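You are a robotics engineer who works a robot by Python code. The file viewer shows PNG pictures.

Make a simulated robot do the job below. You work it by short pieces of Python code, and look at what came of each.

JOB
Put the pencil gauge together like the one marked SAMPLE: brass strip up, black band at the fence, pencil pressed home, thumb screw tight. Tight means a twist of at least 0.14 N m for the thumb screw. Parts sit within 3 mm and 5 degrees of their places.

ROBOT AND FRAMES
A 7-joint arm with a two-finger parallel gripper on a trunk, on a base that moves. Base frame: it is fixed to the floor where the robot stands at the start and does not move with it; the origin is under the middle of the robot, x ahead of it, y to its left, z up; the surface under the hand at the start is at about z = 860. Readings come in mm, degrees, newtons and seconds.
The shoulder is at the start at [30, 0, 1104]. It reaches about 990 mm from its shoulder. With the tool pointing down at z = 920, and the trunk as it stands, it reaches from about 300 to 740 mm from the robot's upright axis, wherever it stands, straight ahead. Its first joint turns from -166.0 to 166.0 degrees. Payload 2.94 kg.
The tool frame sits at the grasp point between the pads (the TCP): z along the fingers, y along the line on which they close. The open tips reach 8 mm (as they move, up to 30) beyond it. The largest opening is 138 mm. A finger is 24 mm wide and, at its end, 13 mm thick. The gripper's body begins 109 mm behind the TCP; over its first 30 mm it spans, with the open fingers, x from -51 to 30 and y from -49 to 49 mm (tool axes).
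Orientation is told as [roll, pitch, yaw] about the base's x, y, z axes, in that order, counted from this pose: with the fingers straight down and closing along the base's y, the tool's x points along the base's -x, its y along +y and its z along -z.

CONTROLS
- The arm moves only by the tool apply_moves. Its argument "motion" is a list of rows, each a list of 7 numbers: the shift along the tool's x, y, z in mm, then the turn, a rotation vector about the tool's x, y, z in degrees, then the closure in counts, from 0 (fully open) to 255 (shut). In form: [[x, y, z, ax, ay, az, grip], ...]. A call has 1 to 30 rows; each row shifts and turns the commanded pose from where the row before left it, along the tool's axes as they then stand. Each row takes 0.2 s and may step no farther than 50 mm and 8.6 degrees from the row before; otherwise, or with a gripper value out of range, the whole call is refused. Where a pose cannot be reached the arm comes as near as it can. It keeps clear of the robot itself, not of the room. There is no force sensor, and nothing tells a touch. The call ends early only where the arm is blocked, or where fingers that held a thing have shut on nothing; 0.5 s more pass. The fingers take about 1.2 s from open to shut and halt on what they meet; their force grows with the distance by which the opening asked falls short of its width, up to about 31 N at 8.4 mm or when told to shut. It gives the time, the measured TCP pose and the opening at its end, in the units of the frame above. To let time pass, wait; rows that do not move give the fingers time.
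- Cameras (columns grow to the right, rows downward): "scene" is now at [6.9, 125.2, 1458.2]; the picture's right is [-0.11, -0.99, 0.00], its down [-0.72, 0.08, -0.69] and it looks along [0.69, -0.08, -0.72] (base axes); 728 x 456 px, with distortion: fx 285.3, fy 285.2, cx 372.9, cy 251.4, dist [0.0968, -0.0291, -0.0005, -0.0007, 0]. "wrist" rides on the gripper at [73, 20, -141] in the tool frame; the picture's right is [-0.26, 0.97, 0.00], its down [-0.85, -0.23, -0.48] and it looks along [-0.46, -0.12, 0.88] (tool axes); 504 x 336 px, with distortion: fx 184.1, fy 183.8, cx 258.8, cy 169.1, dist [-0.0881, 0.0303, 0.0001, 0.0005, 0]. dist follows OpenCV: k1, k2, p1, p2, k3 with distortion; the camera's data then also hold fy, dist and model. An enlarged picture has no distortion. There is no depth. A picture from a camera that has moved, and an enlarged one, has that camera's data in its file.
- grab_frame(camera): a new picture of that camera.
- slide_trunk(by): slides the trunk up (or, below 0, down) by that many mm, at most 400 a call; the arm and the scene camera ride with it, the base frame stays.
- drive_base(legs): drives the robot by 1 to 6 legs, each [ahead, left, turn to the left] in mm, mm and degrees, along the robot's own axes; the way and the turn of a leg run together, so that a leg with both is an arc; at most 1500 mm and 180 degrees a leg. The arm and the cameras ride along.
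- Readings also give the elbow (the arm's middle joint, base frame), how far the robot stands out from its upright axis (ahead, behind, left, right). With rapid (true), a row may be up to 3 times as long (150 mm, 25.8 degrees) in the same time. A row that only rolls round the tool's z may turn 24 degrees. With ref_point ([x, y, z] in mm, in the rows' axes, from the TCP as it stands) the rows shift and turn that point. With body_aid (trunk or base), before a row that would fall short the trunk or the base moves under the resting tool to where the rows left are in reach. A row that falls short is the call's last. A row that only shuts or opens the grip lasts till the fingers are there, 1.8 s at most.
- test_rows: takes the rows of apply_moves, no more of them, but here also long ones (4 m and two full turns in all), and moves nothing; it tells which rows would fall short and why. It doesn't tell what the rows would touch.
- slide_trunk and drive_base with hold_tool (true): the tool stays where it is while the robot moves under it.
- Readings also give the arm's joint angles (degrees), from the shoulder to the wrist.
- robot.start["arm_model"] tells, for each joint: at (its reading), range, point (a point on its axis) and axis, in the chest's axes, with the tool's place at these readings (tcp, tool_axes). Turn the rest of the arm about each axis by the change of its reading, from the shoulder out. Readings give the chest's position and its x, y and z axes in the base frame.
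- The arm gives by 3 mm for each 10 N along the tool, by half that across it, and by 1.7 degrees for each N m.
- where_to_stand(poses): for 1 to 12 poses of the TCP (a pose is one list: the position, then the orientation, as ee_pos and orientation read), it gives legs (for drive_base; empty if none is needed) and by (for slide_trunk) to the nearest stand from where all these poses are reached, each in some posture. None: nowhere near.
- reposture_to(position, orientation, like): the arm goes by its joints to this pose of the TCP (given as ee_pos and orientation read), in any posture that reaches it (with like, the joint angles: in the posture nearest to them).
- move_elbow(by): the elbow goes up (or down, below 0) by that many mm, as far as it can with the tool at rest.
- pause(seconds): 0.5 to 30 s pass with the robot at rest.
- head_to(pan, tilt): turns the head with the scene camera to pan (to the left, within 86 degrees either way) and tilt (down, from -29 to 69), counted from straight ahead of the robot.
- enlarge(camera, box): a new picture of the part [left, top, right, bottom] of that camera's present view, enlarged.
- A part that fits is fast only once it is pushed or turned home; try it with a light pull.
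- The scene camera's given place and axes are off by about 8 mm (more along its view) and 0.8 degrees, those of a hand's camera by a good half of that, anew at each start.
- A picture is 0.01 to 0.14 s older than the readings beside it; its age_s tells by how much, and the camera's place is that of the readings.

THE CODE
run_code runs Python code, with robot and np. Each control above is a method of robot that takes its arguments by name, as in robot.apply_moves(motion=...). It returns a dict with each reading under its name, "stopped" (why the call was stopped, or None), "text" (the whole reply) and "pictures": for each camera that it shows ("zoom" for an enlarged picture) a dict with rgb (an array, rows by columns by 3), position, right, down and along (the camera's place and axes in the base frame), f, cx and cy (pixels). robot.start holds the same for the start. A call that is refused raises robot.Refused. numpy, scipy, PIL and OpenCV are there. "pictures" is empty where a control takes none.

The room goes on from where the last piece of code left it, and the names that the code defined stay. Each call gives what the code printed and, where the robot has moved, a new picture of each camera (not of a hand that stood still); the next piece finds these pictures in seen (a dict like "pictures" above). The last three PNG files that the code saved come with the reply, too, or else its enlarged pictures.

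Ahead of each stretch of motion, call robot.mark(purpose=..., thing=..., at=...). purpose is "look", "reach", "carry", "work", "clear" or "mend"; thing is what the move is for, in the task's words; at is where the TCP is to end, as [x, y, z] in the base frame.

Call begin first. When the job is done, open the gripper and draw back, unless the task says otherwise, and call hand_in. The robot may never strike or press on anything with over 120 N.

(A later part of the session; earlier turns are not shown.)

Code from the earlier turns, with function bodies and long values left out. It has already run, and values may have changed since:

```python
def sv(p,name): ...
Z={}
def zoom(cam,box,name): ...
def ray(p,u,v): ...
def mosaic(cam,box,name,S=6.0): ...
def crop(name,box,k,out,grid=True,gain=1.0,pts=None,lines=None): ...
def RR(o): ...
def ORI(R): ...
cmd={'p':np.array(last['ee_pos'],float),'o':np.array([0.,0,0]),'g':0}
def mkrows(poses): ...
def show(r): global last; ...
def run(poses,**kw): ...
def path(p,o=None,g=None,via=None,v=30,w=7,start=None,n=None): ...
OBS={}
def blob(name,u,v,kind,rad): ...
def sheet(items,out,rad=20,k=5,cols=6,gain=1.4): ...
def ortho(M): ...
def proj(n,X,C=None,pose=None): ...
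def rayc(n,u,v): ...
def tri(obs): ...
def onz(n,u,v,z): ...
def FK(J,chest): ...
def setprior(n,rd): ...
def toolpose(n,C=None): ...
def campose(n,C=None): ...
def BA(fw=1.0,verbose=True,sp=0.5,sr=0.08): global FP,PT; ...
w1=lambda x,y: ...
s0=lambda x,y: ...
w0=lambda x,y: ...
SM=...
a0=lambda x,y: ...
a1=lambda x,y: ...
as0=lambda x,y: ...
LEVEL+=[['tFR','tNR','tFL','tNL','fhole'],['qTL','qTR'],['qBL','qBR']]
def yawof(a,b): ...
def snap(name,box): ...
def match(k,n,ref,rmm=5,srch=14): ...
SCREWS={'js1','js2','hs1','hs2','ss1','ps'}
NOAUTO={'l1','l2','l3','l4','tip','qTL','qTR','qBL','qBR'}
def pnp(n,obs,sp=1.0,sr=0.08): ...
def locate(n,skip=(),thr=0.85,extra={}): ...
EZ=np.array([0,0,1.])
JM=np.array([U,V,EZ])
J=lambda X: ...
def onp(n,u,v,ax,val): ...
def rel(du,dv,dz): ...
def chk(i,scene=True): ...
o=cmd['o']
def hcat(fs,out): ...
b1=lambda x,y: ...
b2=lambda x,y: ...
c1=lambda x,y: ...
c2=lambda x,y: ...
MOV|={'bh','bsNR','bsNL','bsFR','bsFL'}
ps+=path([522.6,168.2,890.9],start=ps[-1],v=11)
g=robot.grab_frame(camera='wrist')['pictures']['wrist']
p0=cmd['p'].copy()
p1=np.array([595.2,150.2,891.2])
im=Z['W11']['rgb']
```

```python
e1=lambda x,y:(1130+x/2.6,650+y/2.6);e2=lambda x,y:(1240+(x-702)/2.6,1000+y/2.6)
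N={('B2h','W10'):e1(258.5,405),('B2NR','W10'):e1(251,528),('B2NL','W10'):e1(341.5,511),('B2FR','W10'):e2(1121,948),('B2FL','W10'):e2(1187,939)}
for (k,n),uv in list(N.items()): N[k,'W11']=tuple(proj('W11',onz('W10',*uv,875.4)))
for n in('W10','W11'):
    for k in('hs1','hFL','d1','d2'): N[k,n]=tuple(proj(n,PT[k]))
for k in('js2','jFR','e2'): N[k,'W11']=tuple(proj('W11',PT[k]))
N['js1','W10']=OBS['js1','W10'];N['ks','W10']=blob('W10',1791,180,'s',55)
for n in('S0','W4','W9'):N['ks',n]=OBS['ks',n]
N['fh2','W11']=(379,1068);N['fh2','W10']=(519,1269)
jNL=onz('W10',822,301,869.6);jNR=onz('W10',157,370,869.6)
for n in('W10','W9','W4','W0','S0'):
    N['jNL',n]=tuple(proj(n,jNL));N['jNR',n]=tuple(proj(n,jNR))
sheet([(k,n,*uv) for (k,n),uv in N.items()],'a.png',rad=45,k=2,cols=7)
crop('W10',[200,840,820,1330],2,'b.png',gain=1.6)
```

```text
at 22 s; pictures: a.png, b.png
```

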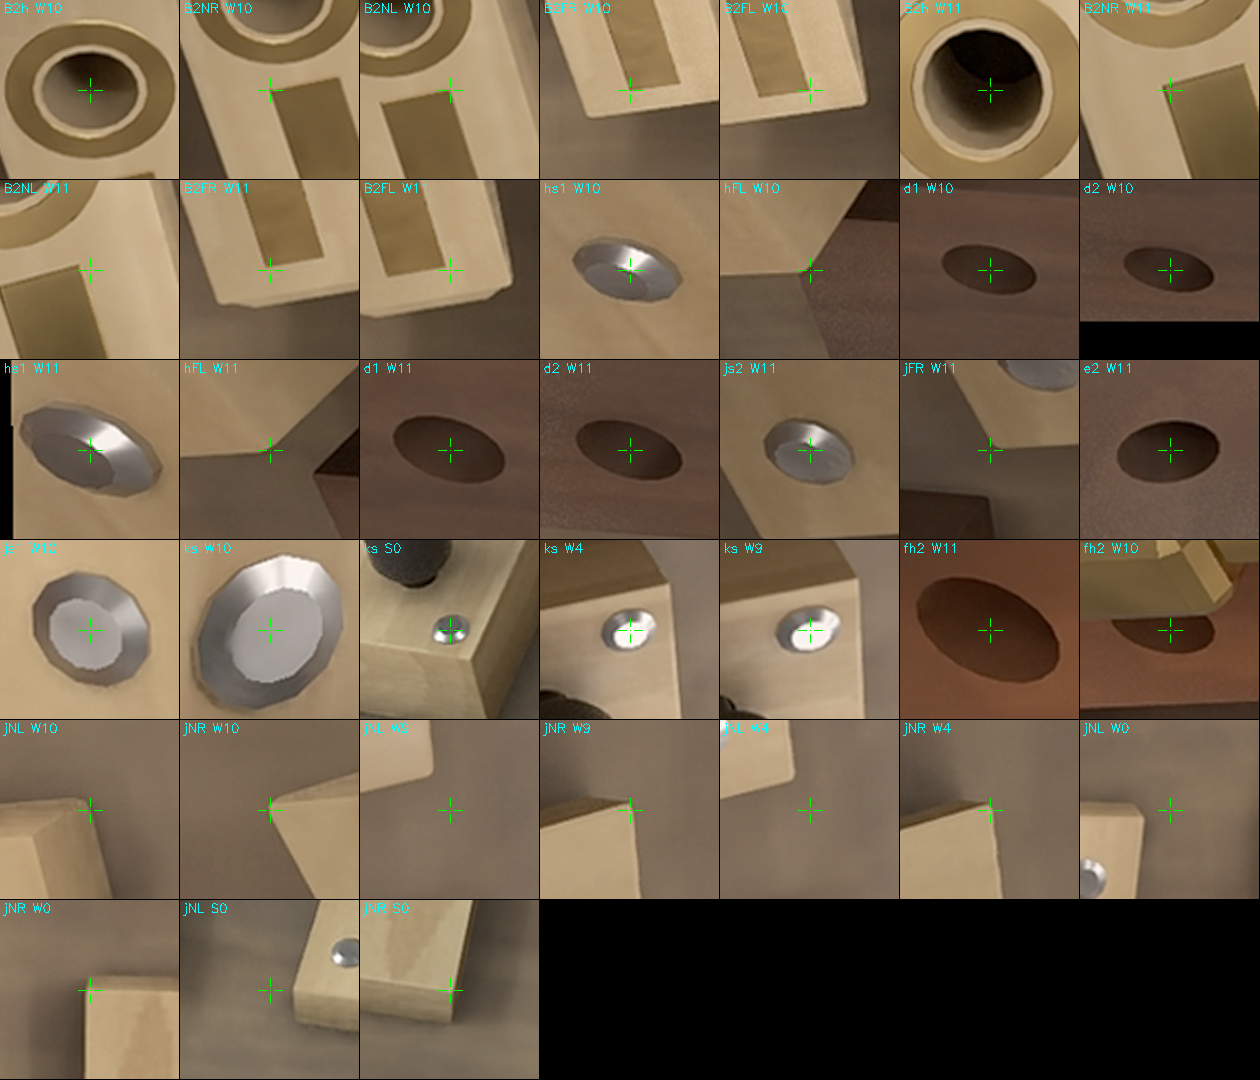

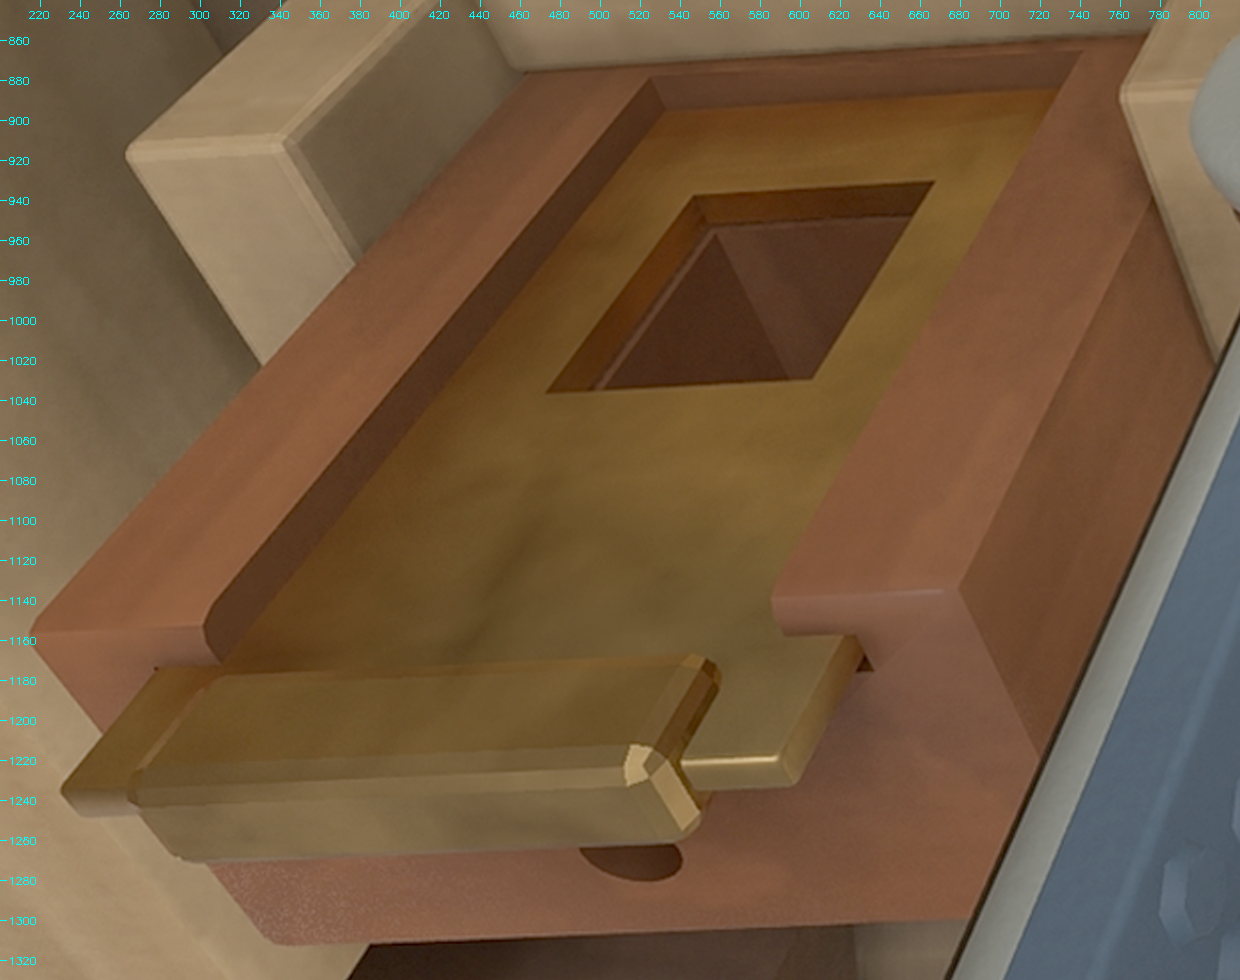

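```python
for k,d in {('B2h','W11'):(-3.5,.5),('B2NR','W11'):(-4,-2),('B2NL','W11'):(-5,-2.5),('B2FR','W11'):(-2,-1.5),('B2FL','W11'):(-2.5,-1.5),('hs1','W10'):(-1.5,-.3),('hFL','W10'):(-1,.7),('d1','W10'):(-.5,-.3),('d2','W10'):(-.5,-.3),('hs1','W11'):(.5,-.5),('hFL','W11'):(1,.7),('d1','W11'):(-.5,-.5),('d2','W11'):(-.5,-.3),('js2','W11'):(-.5,.7),('jFR','W11'):(2,-1),('e2','W11'):(-.8,.7),('js1','W10'):(.5,-.5),('ks','W10'):(-1.5,1.5),('ks','S0'):(.5,-.4),('ks','W4'):(-.7,-.5),('ks','W9'):(-1,-.7),('fh2','W11'):(-.7,-.3)}.items(): N[k]=(N[k][0]+d[0],N[k][1]+d[1])
OBS.update({k:v for k,v in N.items() if k[0] not in('jNL','jNR','fh2')})
SCREWS.add('ks');B2=['B2h','B2NR','B2NL','B2FR','B2FL'];MOV|=set(B2);LEVEL.append(B2+['bh','bsNR','bsNL','bsFR','bsFL'])
BA(verbose=False,sp=0.6,sr=0.1)
SC=np.mean([PT[k] for k in('tFL','tFR','tNL','tNR')],0);print('SC',SC,yawof(PT['tFL']+PT['tNL']+PT['hs1'],PT['tFR']+PT['tNR']+PT['hs2']))
tp,R=toolpose('W11');print(tp,ORI(R))
for k in B2: print(k,PT[k],R.T@(PT[k]-tp))
for k in ('qTL','qTR','qBL','qBR','fhole'): print(k,J(PT[k]))
print('fh2',J(onz('W11',*N['fh2','W11'],PT['fhole'][2])))
f=lambda x,y:(200+x/2,840+y/2)
for xy in [(693,196),(936,181),(812,379),(545,393)]: print('window',J(onp('W10',*f(*xy),0,-1.9)))
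print('qBR now',J(onz('W10',*f(715,229),PT['qBR'][2])),'tFL now',J(onz('W10',*f(874,670),SC[2])),'tNR',J(onz('W10',*f(154,668),SC[2])))
```

```text
w [-1.63 -3.56 10.21 -0.25 -0.57  0.3 ] +- [0.19 0.31 0.74 0.05 0.06 0.04] 
s [ 6.98  1.36 -1.17 -0.28  0.14 -0.38] +- [0.97 0.93 1.42 0.06 0.07 0.06] 
fp [12.03  0.5  13.65 14.14 36.63 13.75 15.1  76.83  7.93 29.29] cost 56.35454765590235
S0 rms 0.24  []
W0 rms 0.25 [ 0.35 -0.05 -0.22  0.04 -0.04  0.04] []
W1 rms 0.22 [-0.5   0.43  0.46  0.02 -0.   -0.29] []
W10 rms 0.26 [ 0.32  0.16  0.23 -0.01 -0.04  0.12] []
W11 rms 0.37 [-0.03  0.2   0.1  -0.03  0.03  0.01] []
W2 rms 0.25 [-0.1  -0.79 -0.66 -0.03 -0.05  0.04] []
W4 rms 0.27 [ 0.26  0.07 -0.34 -0.01  0.03 -0.01] []
W9 rms 0.27 [-0.3  -0.06  0.39 -0.01  0.01 -0.01] []
finger res [ 0.14  2.77  0.68 -1.66 -0.2   0.17  0.51  0.98  0.63 -1.92  1.14 -2.54] 
disc res [ 0.42  0.61 -0.47 -0.45  0.34 -0.51 -0.38  0.37 -0.39  0.08  0.22  0.47 -0.6  -0.31 -0.07 -0.04]
SC [533.93  59.55 933.02] -17.04357201015339
[596.26 151.08 891.25] [-0.21  0.09 -6.59]
B2h [555.62 154.17 876.9 ] [40.71 -1.53 14.41]
B2NR [564.22 150.24 877.08] [31.71 -4.45 14.23]
B2NL [564.94 156.05 877.13] [31.66  1.4  14.16]
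B2FR [719.24 132.54 877.01] [-124.32   -4.26   14.06]
B2FL [719.95 138.35 877.01] [-124.35    1.6    14.04]
qTL [  1.67   9.22 -20.93]
qTR [  1.7   -9.23 -20.93]
qBL [  2.01   9.27 -39.38]
qBR [  1.95  -9.05 -39.38]
fhole [18.65  0.05 -0.07]
fh2 [18.15  0.44 -0.07]
window [ -1.9   -9.98 -40.13]
window [ -1.9    9.35 -40.24]
window [ -1.9    9.25 -20.93]
window [ -1.9  -10.02 -20.96]
qBR now [  0.91  -8.87 -39.38] tFL now [ 1.02 22.75  0.  ] tNR [ -2.38 -21.89   0.  ]
at 22 s; pictures: none, as the robot has not moved
```

```python
W=lambda u,v,z:SC+JM.T@np.array([u,v,z],float)
r=run([(cmd['p'],cmd['o'],255)])
snap('W12',[215,85,310,270])
p0=cmd['p'].copy()
ps=[(p0+[0,0,4],cmd['o'],255),(p0+[0,0,13],cmd['o'],255)]
ps+=path(W(-149,0,-4),[0,0,-17.05],via=[p0+[0,0,62],W(-150,110,12),W(-175,70,12),W(-152,0,12)],v=26,start=ps[-1])
for p,oo,g in ps: print(J(p).round(0),J(p+RR(oo)@[-136,0,23]).round(0))
print(robot.test_rows(motion=mkrows(ps))['text'])
im=Z['W12']['rgb'];crop('W12',[0,0,im.shape[1],im.shape[0]],1,'a.png',gain=1.3)
```

```text
t 23.2 ee [596.1, 151.2, 891.8] ori [-0.1, 0.0, -6.5] gap 18.1 stop None | cmd [595.2 150.2 891.2] [ 0.   0.  -6.6] 255 
  J [-27.3, 46.5, -19.5, 79.5, 16.6, 56.9, 10.9] chest [0.3, -0.3, 1102.0] [2.8, -0.6, -0.0]
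W12 8 (1142, 605, 3)
W12 ee [596.1, 151.2, 891.8] fk [596.51 151.33 890.37] cam [595.72 149.24 891.63] ori [-0.17, 0.02, -6.6]
[ 32. 105. -38.] [166. 129. -61.]
[ 32. 105. -29.] [166. 129. -52.]
[ 29. 105. -20.] [163. 128. -43.]
[ 19. 105. -10.] [153. 127. -33.]
[  2. 104.  -3.] [137. 125. -26.]
[-17. 103.   2.] [117. 122. -21.]
[-39. 101.   6.] [ 96. 118. -17.]
[-63.  97.   9.] [ 73. 112. -14.]
[-86.  92.  10.] [ 49. 104. -13.]
[-110.   84.   11.] [ 26.  94. -12.]
[-130.   72.   11.] [  6.  79. -12.]
[-146.   55.   11.] [-10.  61. -12.]
[-153.   37.    9.] [-17.  41. -14.]
[-154.   19.    7.] [-18.  22. -16.]
[-152.    6.    3.] [-16.   7. -20.]
[-149.   -0.   -4.] [-13.  -0. -27.]
every row is in reach
at 23 s; pictures: scene, wrist, a.png
```

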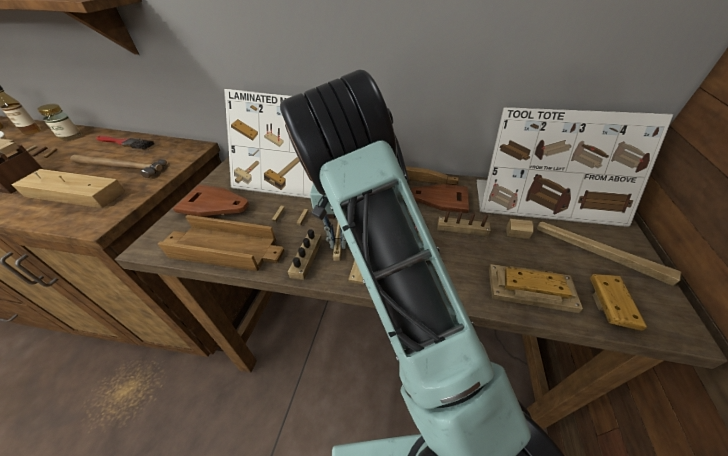

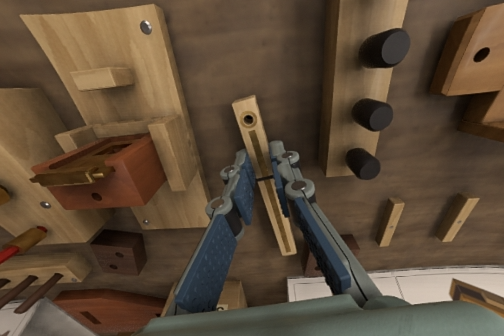

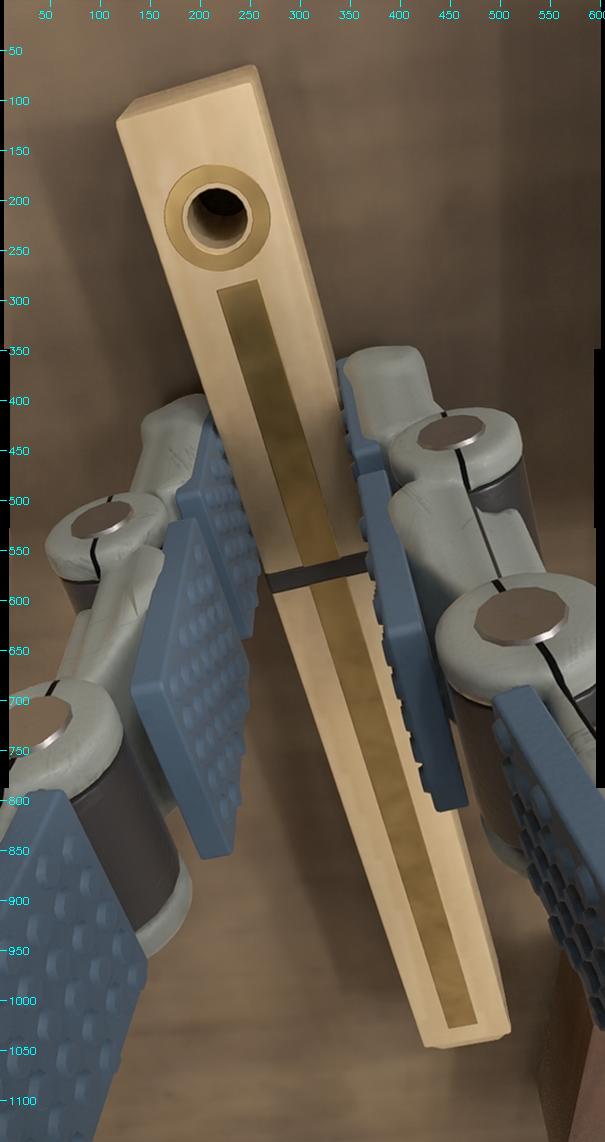

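```python
robot.mark(purpose='carry',thing='beam with brass strip',at=W(-149,0,-5).tolist())
r=run(ps)
snap('W13',[150,85,400,300]);locate('W13',thr=0.75)
mosaic('scene',[315,215,435,290],'S13')
print(J(toolpose('W13')[0]))
im=Z['W13']['rgb'];crop('W13',[0,0,im.shape[1],im.shape[0]],0.75,'a.png',gain=1.3,pts=proj('W13',[X for k,X in PT.items() if k not in MOV]))
```

```text
t 27.0 ee [392.3, 103.0, 927.3] ori [-0.2, -0.3, -16.9] gap 18.1 stop None | cmd [391.46 103.16 929.02] [  0.     0.   -17.05] 255.0 
  J [-40.4, 16.0, -27.1, 125.1, 10.7, 41.0, 23.0] chest [0.3, -0.3, 1102.5] [2.8, -0.6, -0.0]
W13 20 (1371, 1621, 3)
W13 ee [392.3, 103.0, 927.3] fk [392.28 102.78 926.51] cam [391.94 100.79 927.38] ori [-0.22, -0.23, -16.87]
W13 tool [391.75 102.52 926.62] [ -0.37  -0.01 -16.81] minus cmd [ 0.29 -0.65 -2.4 ] 
  {'e2': [0.0, -0.3], 'hs1': [-0.1, 0.2]}
S13 1 (453, 730, 3)
[-148.54   -0.53   -6.4 ]
at 27 s; pictures: scene, wrist, a.png
```

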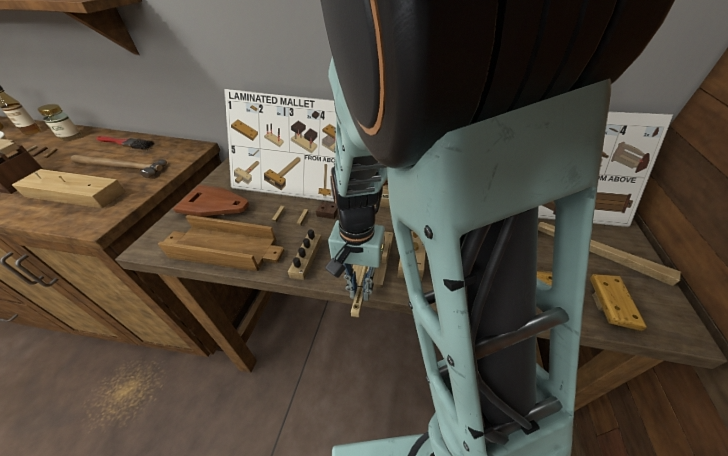

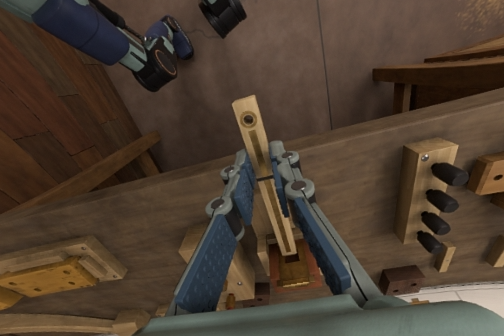

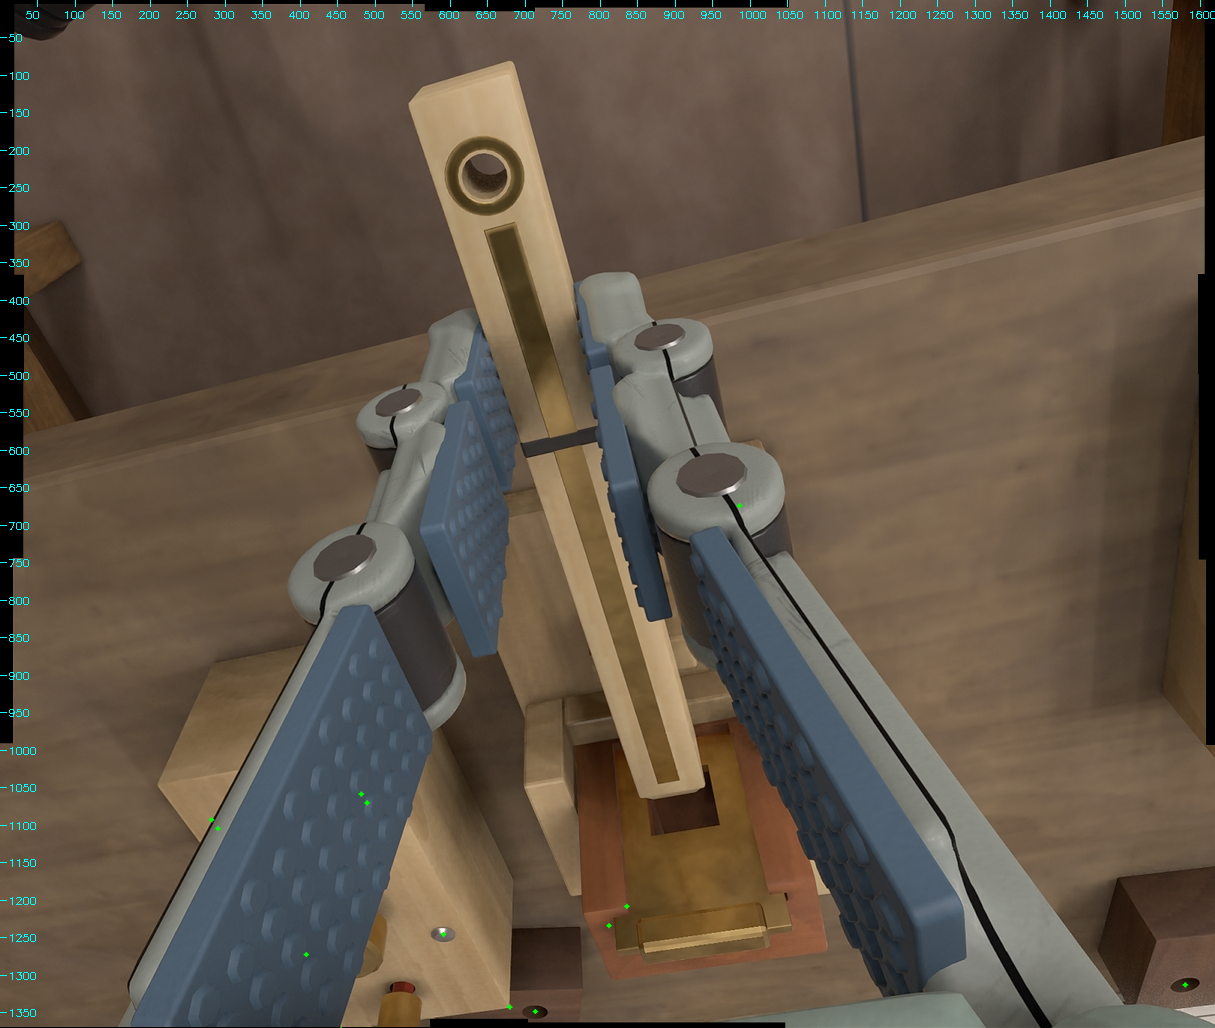

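```python
for k,xy in zip(('wBR','wBL','wTL','wTR'),[(693,196),(936,181),(812,379),(545,393)]): PT[k]=onp('W10',*f(*xy),0,-1.9)
NOAUTO|={'wBR','wBL','wTL','wTR'}
snap('W13',[215,85,445,300])
def intool(n,u,v,z):
    tp,R=toolpose(n);o_,d=rayc(n,u,v);o_=R.T@(o_-tp);d=R.T@d;return o_+d*(z-o_[2])/d[2]
def ptool(n,x):
    tp,R=toolpose(n);return proj(n,tp+np.asarray(x,float)@R.T)
BT={'h':[40.71,0,14.3],'NR':[31.7,-2.93,14.2],'NL':[31.7,2.93,14.2],'FR':[-124.33,-2.93,14.05],'FL':[-124.33,2.93,14.05]}
it=[(k,n,*ptool(n,x)) for n in('W12','W13') for k,x in BT.items()]+[(k,'W13',*proj('W13',PT[k])) for k in('wBL','wTL','wTR','ks','hs1','e2','d1','hFL')]
sheet(it,'a.png',rad=30,k=4,cols=5)
```

```text
W13 20 (1379, 1483, 3)
W13 ee [392.3, 103.0, 927.3] fk [392.28 102.78 926.51] cam [391.94 100.79 927.38] ori [-0.22, -0.23, -16.87]
at 27 s; pictures: a.png
```

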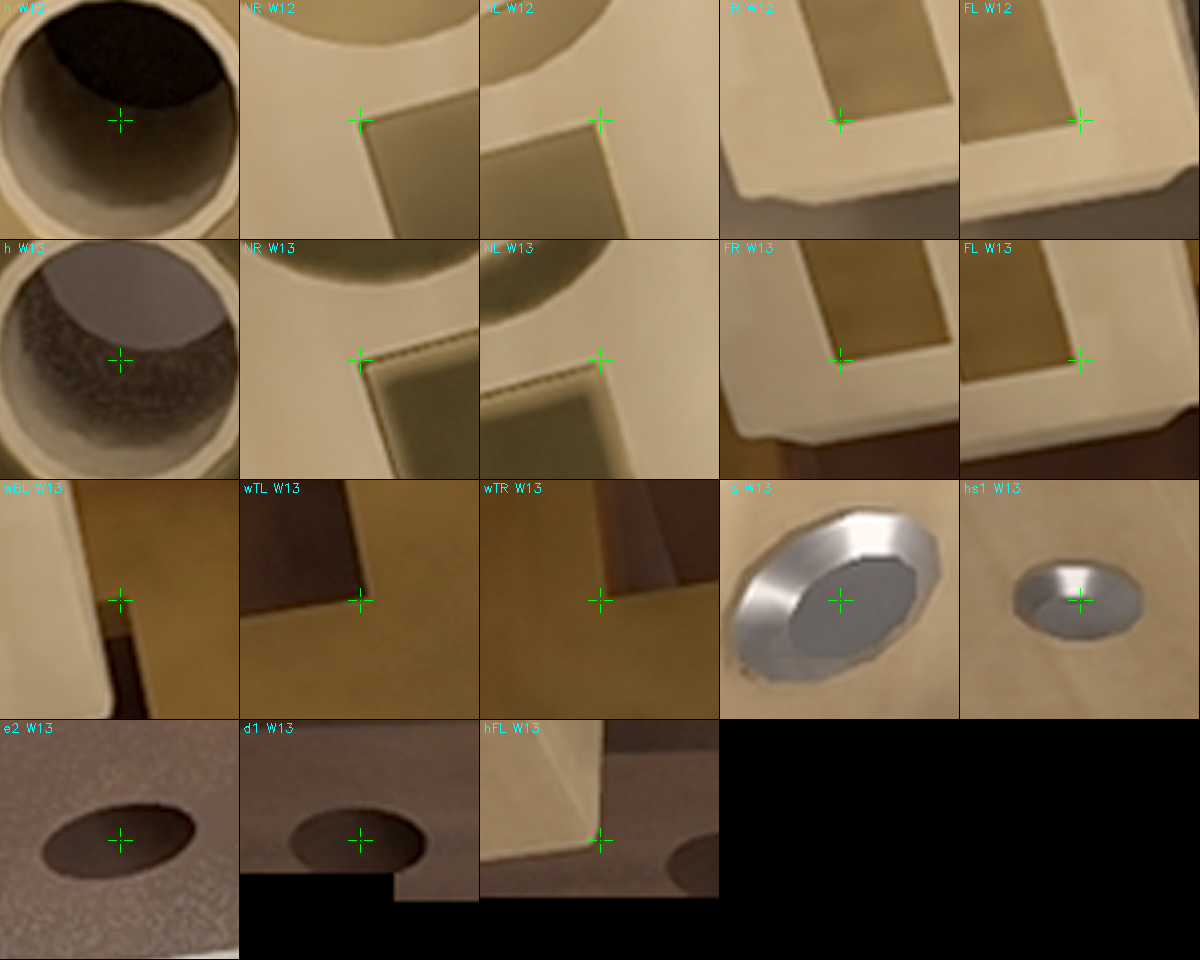

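```python
ob={k:proj('W13',PT[k])+d for k,d in {'ks':(-.8,-.8),'hs1':(-.4,0),'e2':(-.3,.3),'d1':(-.5,.5),'hFL':(-.5,1)}.items()}
wo={k:proj('W13',PT[k])+d for k,d in {'wBL':(2,-.3),'wTL':(2,-.7),'wTR':(2,-.5)}.items()}
for k in [k for k in OBS if k[1]=='W13']: OBS.pop(k)
print(pnp('W13',ob,sp=.6))
for k,uv in wo.items():
    PT[k]=onp('W13',*uv,0,-1.9);print(k,J(PT[k]))
for k,uv in {**ob,**wo}.items(): OBS[k,'W13']=tuple(uv)
NOAUTO-={'wTL','wTR'}
def beaminfo(n):
    tp,R=toolpose(n);print('tool',J(tp),ORI(R),'cmd',J(cmd['p']),'\n tip',J(tp+R@[-135.7,0,23.05]),'band',J(tp+R@[-15.1,0,23.2]),'hole',J(tp+R@[40.7,0,23.3]))
beaminfo('W13')
```

```text
{'ks': array([-0.  ,  0.02]), 'hs1': array([-0.17,  0.41]), 'e2': array([ 0.1 , -0.27]), 'd1': array([0.05, 0.11]), 'hFL': array([ 0.02, -0.46])}
wBL [ -1.9    9.88 -40.2 ]
wTL [ -1.9    9.75 -20.99]
wTR [ -1.9   -9.5  -20.99]
tool [-148.37   -0.49   -6.4 ] [ -0.32   0.02 -16.81] cmd [-149.   -0.   -4.] 
 tip [-12.68  -0.12 -29.51] band [-133.28   -0.57  -29.61] hole [-189.08   -0.78  -29.69]
at 27 s; pictures: none, as the robot has not moved
```

```python
robot.mark(purpose='work',thing='beam with brass strip',at=W(-23.6,.3,-7).tolist())
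r=run(path(rel(13.5,.3,-.7),[0.2,0,-17.15],v=6))
def chkb(n):
    snap(n,[60,130,445,300]);locate(n,thr=0.75);beaminfo(n)
    c=proj(n,W(0,0,-25));crop(n,[c[0]-260,c[1]-260,c[0]+260,c[1]+260],2,'a.png',gain=1.3,pts=proj(n,[X for k,X in PT.items() if k not in MOV]))
chkb('W14')
```

```text
t 28.0 ee [405.5, 97.8, 927.6] ori [0.3, 0.1, -17.4] gap 18.1 stop None | cmd [404.46  99.5  928.32] [  0.2    0.   -17.15] 255.0 
  J [-38.4, 17.4, -26.9, 123.1, 12.2, 41.8, 20.8] chest [0.4, -0.3, 1102.5] [2.8, -0.6, -0.0]
W14 24 (1097, 2474, 3)
W14 ee [405.5, 97.8, 927.6] fk [405.06  98.2  926.68] cam [404.9   96.73 927.09] ori [0.28, 0.09, -17.39]
W14 tool [404.65  97.67 926.94] [  0.28   0.06 -17.31] minus cmd [ 0.19 -1.83 -1.38] 
  {'e2': [0.2, -0.0], 'hs1': [0.1, -0.0], 'ks': [-0.1, 0.0], 'slotFR': [0.6, -0.1], 'slotNR': [-1.5, 0.1]}
tool [-134.78   -1.39   -6.08] [  0.28   0.06 -17.31] cmd [-135.5    0.3   -4.7] 
 tip [  0.9   -1.98 -29.27] band [-119.7    -1.36  -29.3 ] hole [-175.5    -1.07  -29.34]
at 28 s; pictures: scene, wrist, a.png
```

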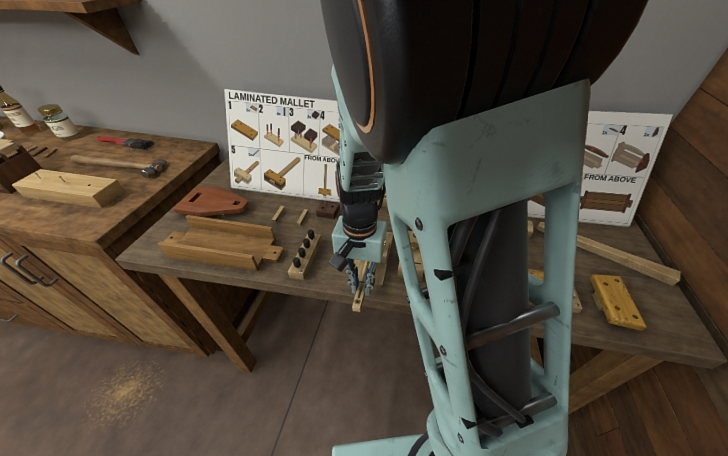

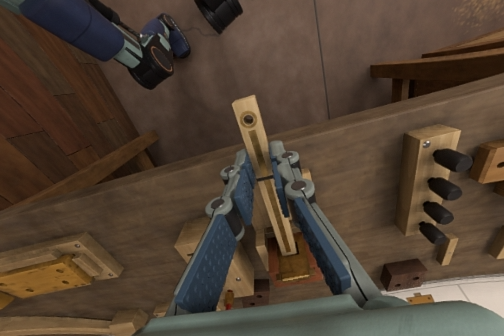

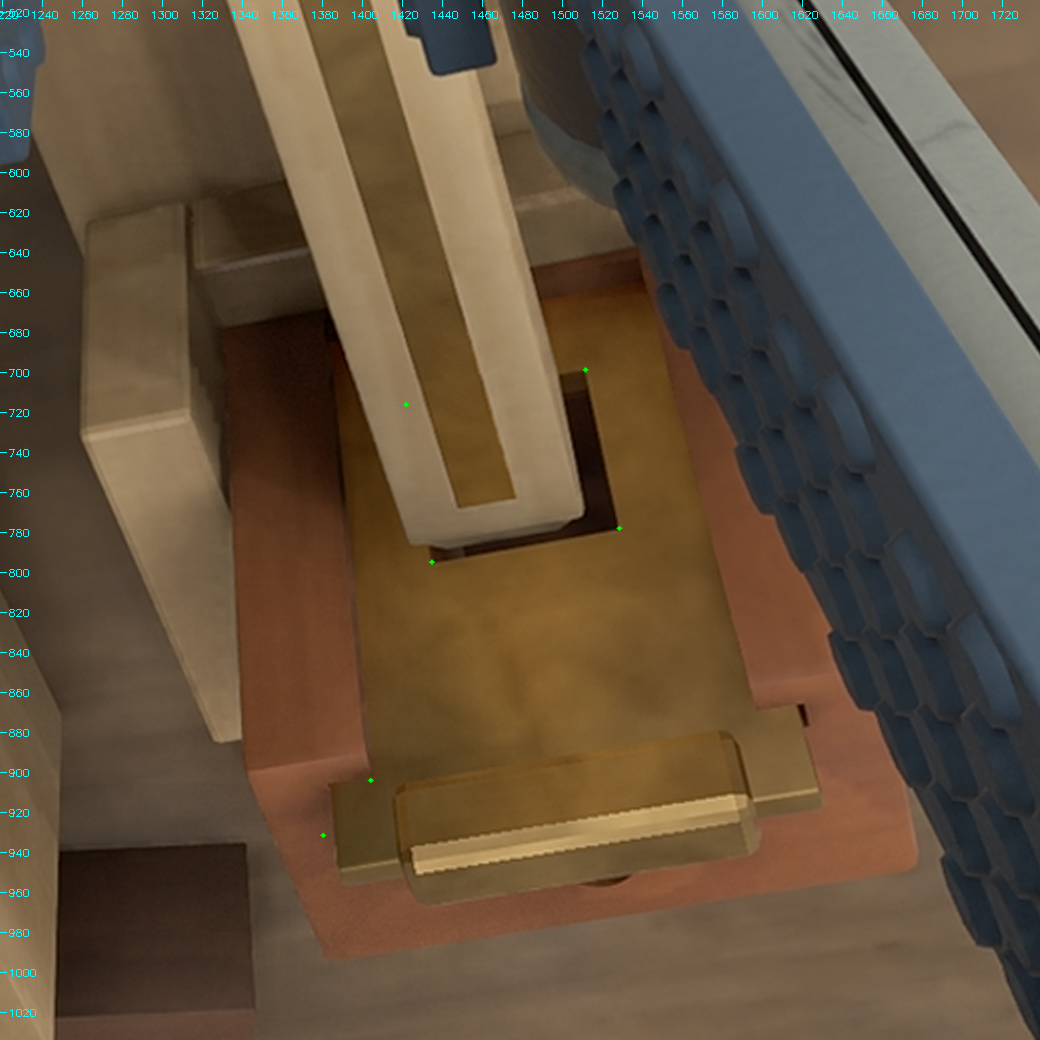

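```python
o=[0.0,0,-16.95]
r=run([(rel(.8,1.3,-.9),o,255),(rel(2.5,1.5,-1.0),o,255),(rel(5.5,1.6,-1.0),o,255),(rel(9,1.6,-1.0),o,255),(rel(13,1.6,-1.0),o,255),(rel(17,1.6,-1.0),o,255)])
chkb('W15')
```

```text
t 29.4 ee [421.1, 95.6, 926.3] ori [-0.1, 0.2, -16.7] gap 18.1 stop None | cmd [421.18  96.05 927.32] [  0.     0.   -16.95] 255 
  J [-36.8, 19.7, -26.5, 119.8, 12.6, 43.4, 19.2] chest [0.4, -0.3, 1102.5] [2.8, -0.6, -0.0]
W15 24 (1097, 2474, 3)
W15 ee [421.1, 95.6, 926.3] fk [421.75  95.15 926.53] cam [420.95  93.04 927.5 ] ori [-0.2, 0.21, -16.8]
W15 tool [420.94  93.99 926.53] [ -0.17   0.2  -16.8 ] minus cmd [-0.24 -2.07 -0.79] 
  {'e2': [0.1, -0.0], 'hs1': [-1.0, -0.1], 'slotFR': [1.8, -0.1], 'slotNR': [-0.3, 0.2]}
tool [-118.12   -0.14   -6.49] [ -0.17   0.2  -16.8 ] cmd [-118.5    1.9   -5.7] 
 tip [ 17.5    0.3  -30.01] band [-103.1    -0.16  -29.74] hole [-158.9    -0.37  -29.64]
at 29 s; pictures: scene, wrist, a.png
```

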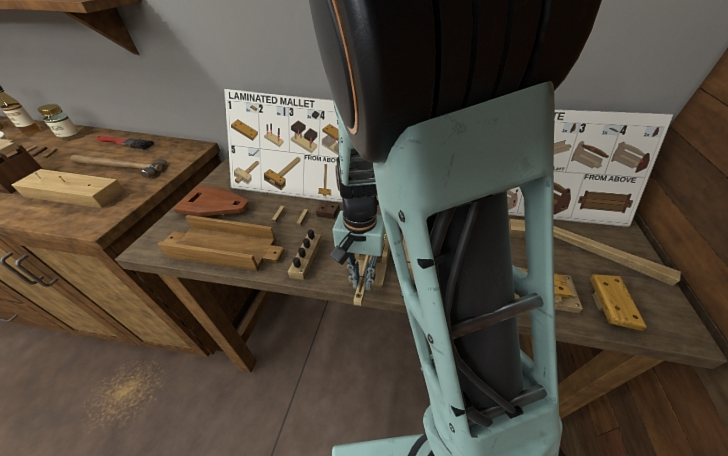

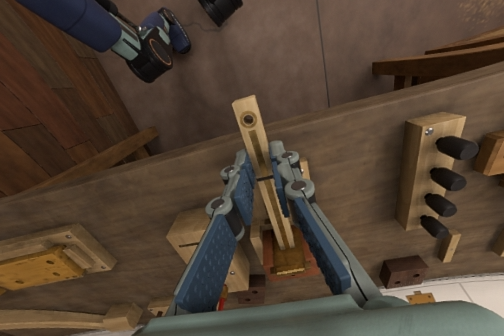

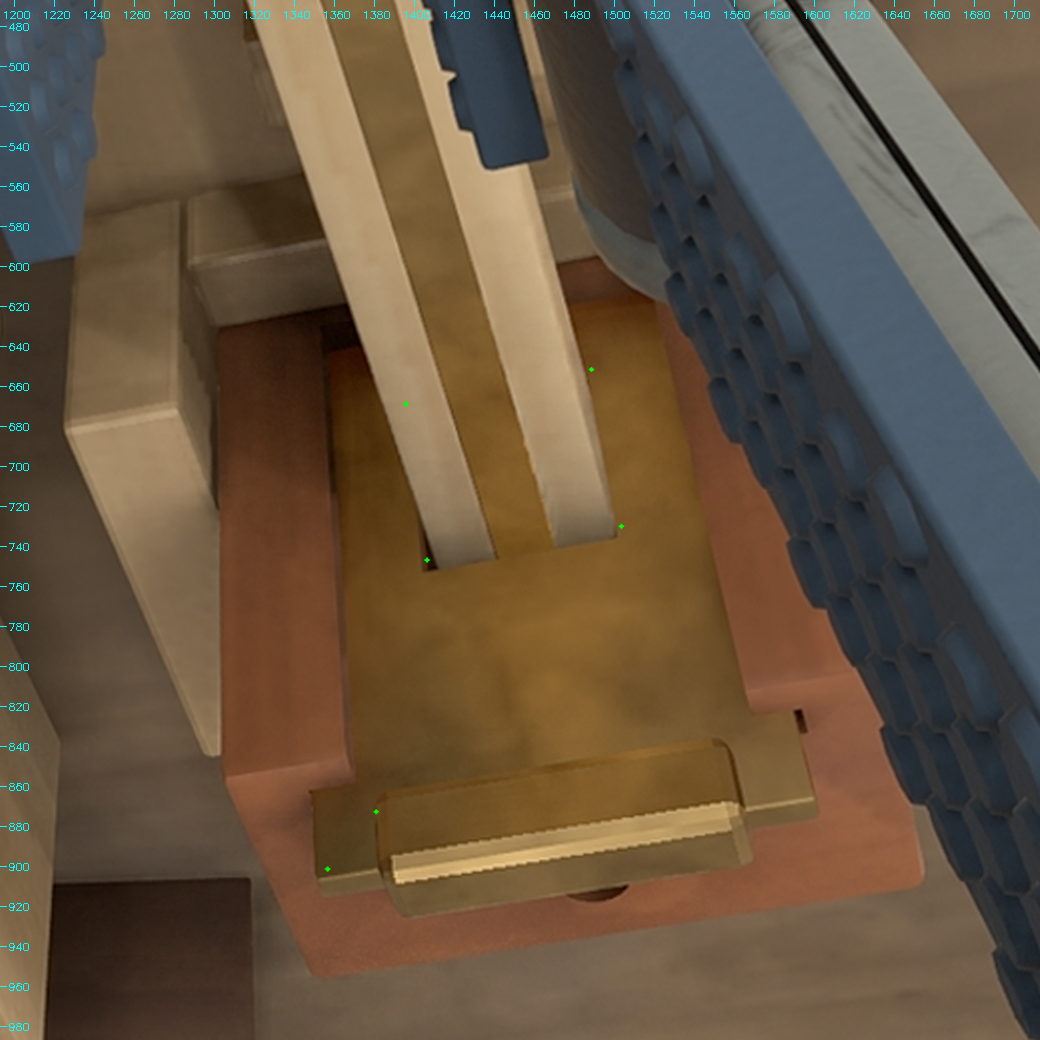

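```python
o=[0.1,-0.1,-17.1]
ps=path(rel(80,-.2,-1.2),o,via=[rel(20,-.1,-1.0)],v=9)
r=run(ps)
chkb('W16')
```

```text
t 32.1 ee [497.0, 72.0, 926.6] ori [-0.2, -0.2, -17.0] gap 18.1 stop None | cmd [497.62  72.45 926.12] [  0.1  -0.1 -17.1] 255.0 
  J [-30.1, 29.0, -26.6, 106.0, 16.5, 48.7, 12.3] chest [0.3, -0.4, 1102.5] [2.8, -0.6, -0.0]
W16 24 (1097, 2474, 3)
W16 ee [497.0, 72.0, 926.6] fk [497.87  72.5  924.96] cam [498.67  70.15 925.82] ori [-0.17, -0.21, -16.93]
W16 tool [497.45  71.85 925.69] [ -0.17  -0.19 -16.94] minus cmd [-0.17 -0.59 -0.43] 
  {'d2': [-0.2, 0.0], 'e2': [0.3, -0.2], 'jFR': [-1.0, -0.1], 'slotFL': [0.6, 0.6], 'slotFR': [0.9, -0.5], 'slotNL': [-0.1, 0.2], 'slotNR': [-1.6, -0.0]}
tool [-38.49   1.08  -7.33] [ -0.17  -0.19 -16.94] cmd [-38.5   1.7  -6.9] 
 tip [ 97.29   1.21 -29.92] band [-23.31   1.03 -30.48] hole [-79.11   0.95 -30.77]
at 32 s; pictures: scene, wrist, a.png
```

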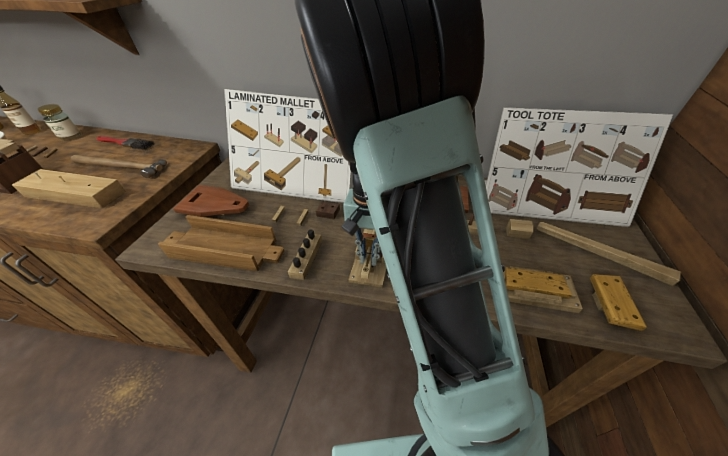

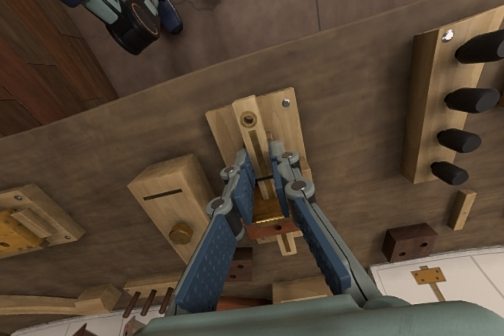

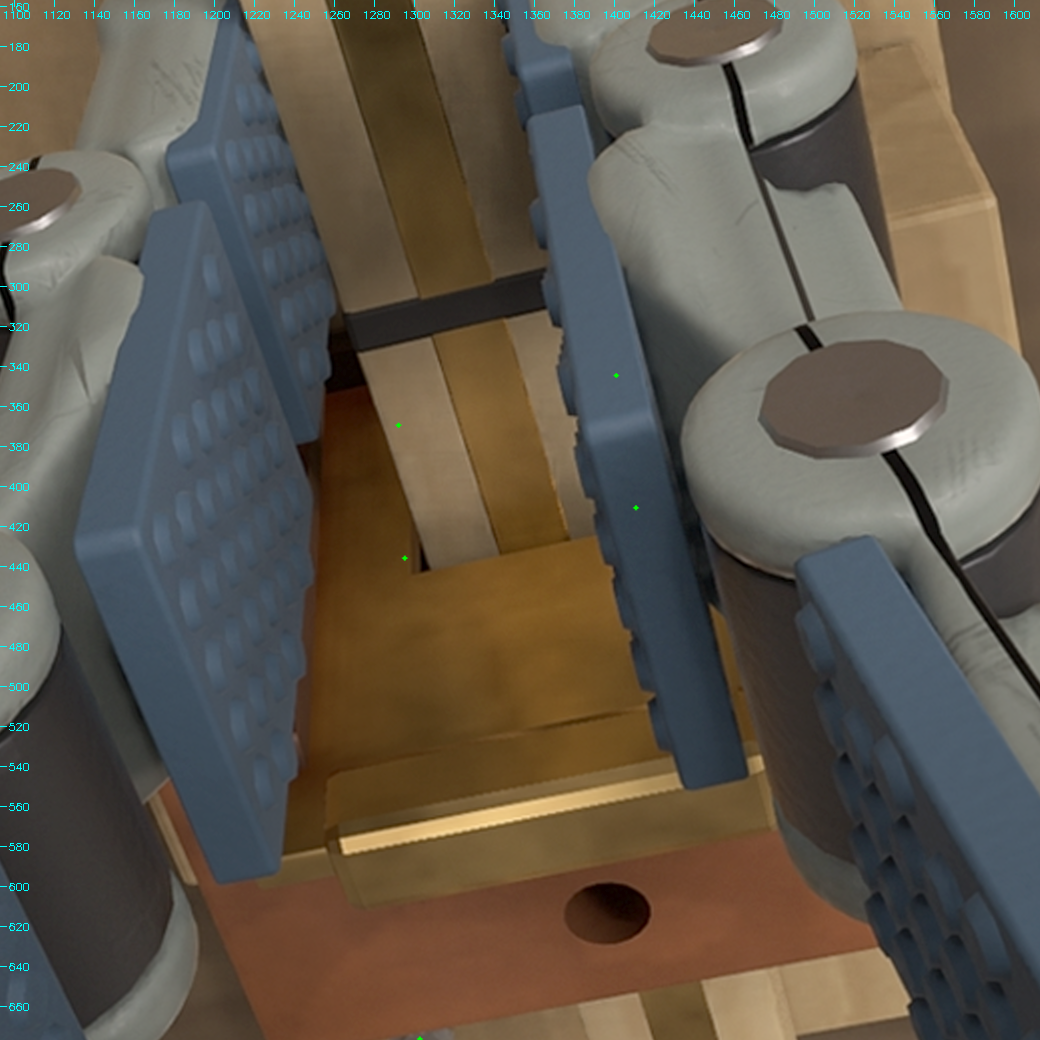

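```python
SM.update({'bandNear':[w1(636,579),s0(567,606),w0(471,594)],'bandFar':[w1(624,596),s0(553,594),w0(493,611)]})
SX={k:tri(ob_) for k,ob_ in SM.items()}
u_=SX['screwtop'][0]-SX['colltop'][0];u_[2]=0;print('pencil to screw',np.linalg.norm(u_));u_/=np.linalg.norm(u_);v_=np.cross(EZ,u_);O=SX['screwtop'][0].copy();O[2]=np.mean([SX[k][0][2] for k in('topNL','topNR','topFL','topFR')])
for k,(X,e) in SX.items(): print(k,np.array([u_,v_,EZ])@(X-O),e)
c=proj('W16',W(0,0,-25));l,t=int(c[0]-260),int(c[1]-260);g=lambda x,y:(l+x/2,t+y/2)
print('fence hole',J(onz('W16',*g(607.5,913),SC[2])))
for xy in [(420,298),(495,279),(432,337),(506,319),(533,548),(413,574)]: print(J(onz('W16',*g(*xy),SC[2]-21.3)),intool('W16',*g(*xy),14.15))
```

```text
pencil to screw 81.8522877788059
topNL [-22.83  29.32  -0.58] [0.19 0.13 0.05]
topNR [-23.55 -29.45  -0.11] [0.1  0.06 0.07]
topFL [ 8.07 30.19  0.49] [0.07 0.16 0.18]
topFR [  8.81 -29.27   0.21] [0.06 0.02 0.07]
botNL [-23.55  29.35 -60.88] [0.12 0.34 0.29]
floorL [-24.26  18.02 -49.23] [0.1  0.11 0.12]
plateTL [-18.1   21.82   8.2 ] [0.28 0.24 0.14]
plateTR [-20.25 -21.02   9.38] [0.05 0.17 0.13]
bandTL [-26.48   8.96 -20.78] [0.16 0.15 0.18]
plateHoleTL [-20.32   9.48 -19.79] [0.26 0.18 0.08]
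endTL [-96.31   8.66 -21.31] [0.2  0.17 0.23]
endTR [-96.49  -8.79 -20.94] [0.19 0.23 0.15]
endBL [-96.94   8.83 -38.07] [0.12 0.3  0.21]
pentop [-81.95   0.11  19.58] [0.18 0.11 0.22]
screwtop [ 0.    0.   20.49] [0.01 0.13 0.12]
tip [-82.28   0.14 -58.31] [0.11 0.13 0.03]
colltop [-81.85  -0.    -4.55] [0.1  0.1  0.01]
bandNear [-30.74   4.06 -19.11] [0.42 0.17 0.26]
bandFar [-26.58   3.89 -19.56] [0.09 0.38 0.33]
fence hole [19.48  0.81  0.  ]
[-25.32  -1.89 -21.3 ] [-13.19  -2.97  14.15]
[-25.45   4.04 -21.3 ] [-13.08   2.96  14.15]
[-21.68  -1.91 -21.3 ] [-16.82  -2.99  14.15]
[-21.76   3.98 -21.3 ] [-16.77   2.9   14.15]
[  0.15   0.81 -21.3 ] [-38.62  -0.29  14.15]
[  0.15  -9.32 -21.3 ] [-38.58 -10.42  14.15]
at 32 s; pictures: none, as the robot has not moved
```

```python
robot.mark(purpose='work',thing='beam with brass strip',at=W(-21.8,.3,-7.2).tolist())
r=run(path(rel(16.7,-.8,0.1),[0.1,0,-17.1],v=6))
snap('W17',[100,50,350,270]);locate('W17',thr=.75,skip=('wTL','wTR'));beaminfo('W17')
im=Z['W17']['rgb'];crop('W17',[0,0,im.shape[1],im.shape[0]],0.7,'a.png',gain=1.3,pts=proj('W17',[X for k,X in PT.items() if k not in MOV]))
c=proj('W17',W(0,0,-25));l,t=int(c[0]-200),int(c[1]-200);crop('W17',[l,t,l+400,t+440],2.5,'b.png',gain=1.3,pts=proj('W17',[W(19.48,0.1,0),W(19.48-26.3,0.1,-21.3)]))
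```

```text
t 33.2 ee [512.3, 66.3, 925.1] ori [-0.1, -0.3, -16.9] gap 18.1 stop None | cmd [513.35  66.79 926.22] [  0.1   0.  -17.1] 255.0 
  J [-28.3, 30.8, -26.2, 102.9, 17.0, 50.0, 11.2] chest [0.4, -0.3, 1102.5] [2.8, -0.6, -0.0]
W17 20 (1411, 1613, 3)
W17 ee [512.3, 66.3, 925.1] fk [513.69  66.74 925.25] cam [513.45  65.97 925.47] ori [-0.12, -0.26, -16.91]
W17 tool [513.04  66.13 925.2 ] [ -0.15  -0.24 -16.78] minus cmd [-0.31 -0.66 -1.02] 
  {'hFR': [0.5, 0.2], 'jFR': [-1.3, 0.6], 'js1': [-0.2, -1.4], 'js2': [-0.5, -0.3], 'slotFL': [0.4, 0.2], 'slotFR': [0.1, -0.3], 'slotNL': [0.1, 0.7]}
tool [-21.9    0.18  -7.82] [ -0.15  -0.24 -16.78] cmd [-21.8   0.9  -6.8] 
 tip [113.89   0.69 -30.3 ] band [ -6.71   0.18 -30.96] hole [-62.5   -0.05 -31.29]
at 33 s; pictures: scene, wrist, a.png, b.png
```

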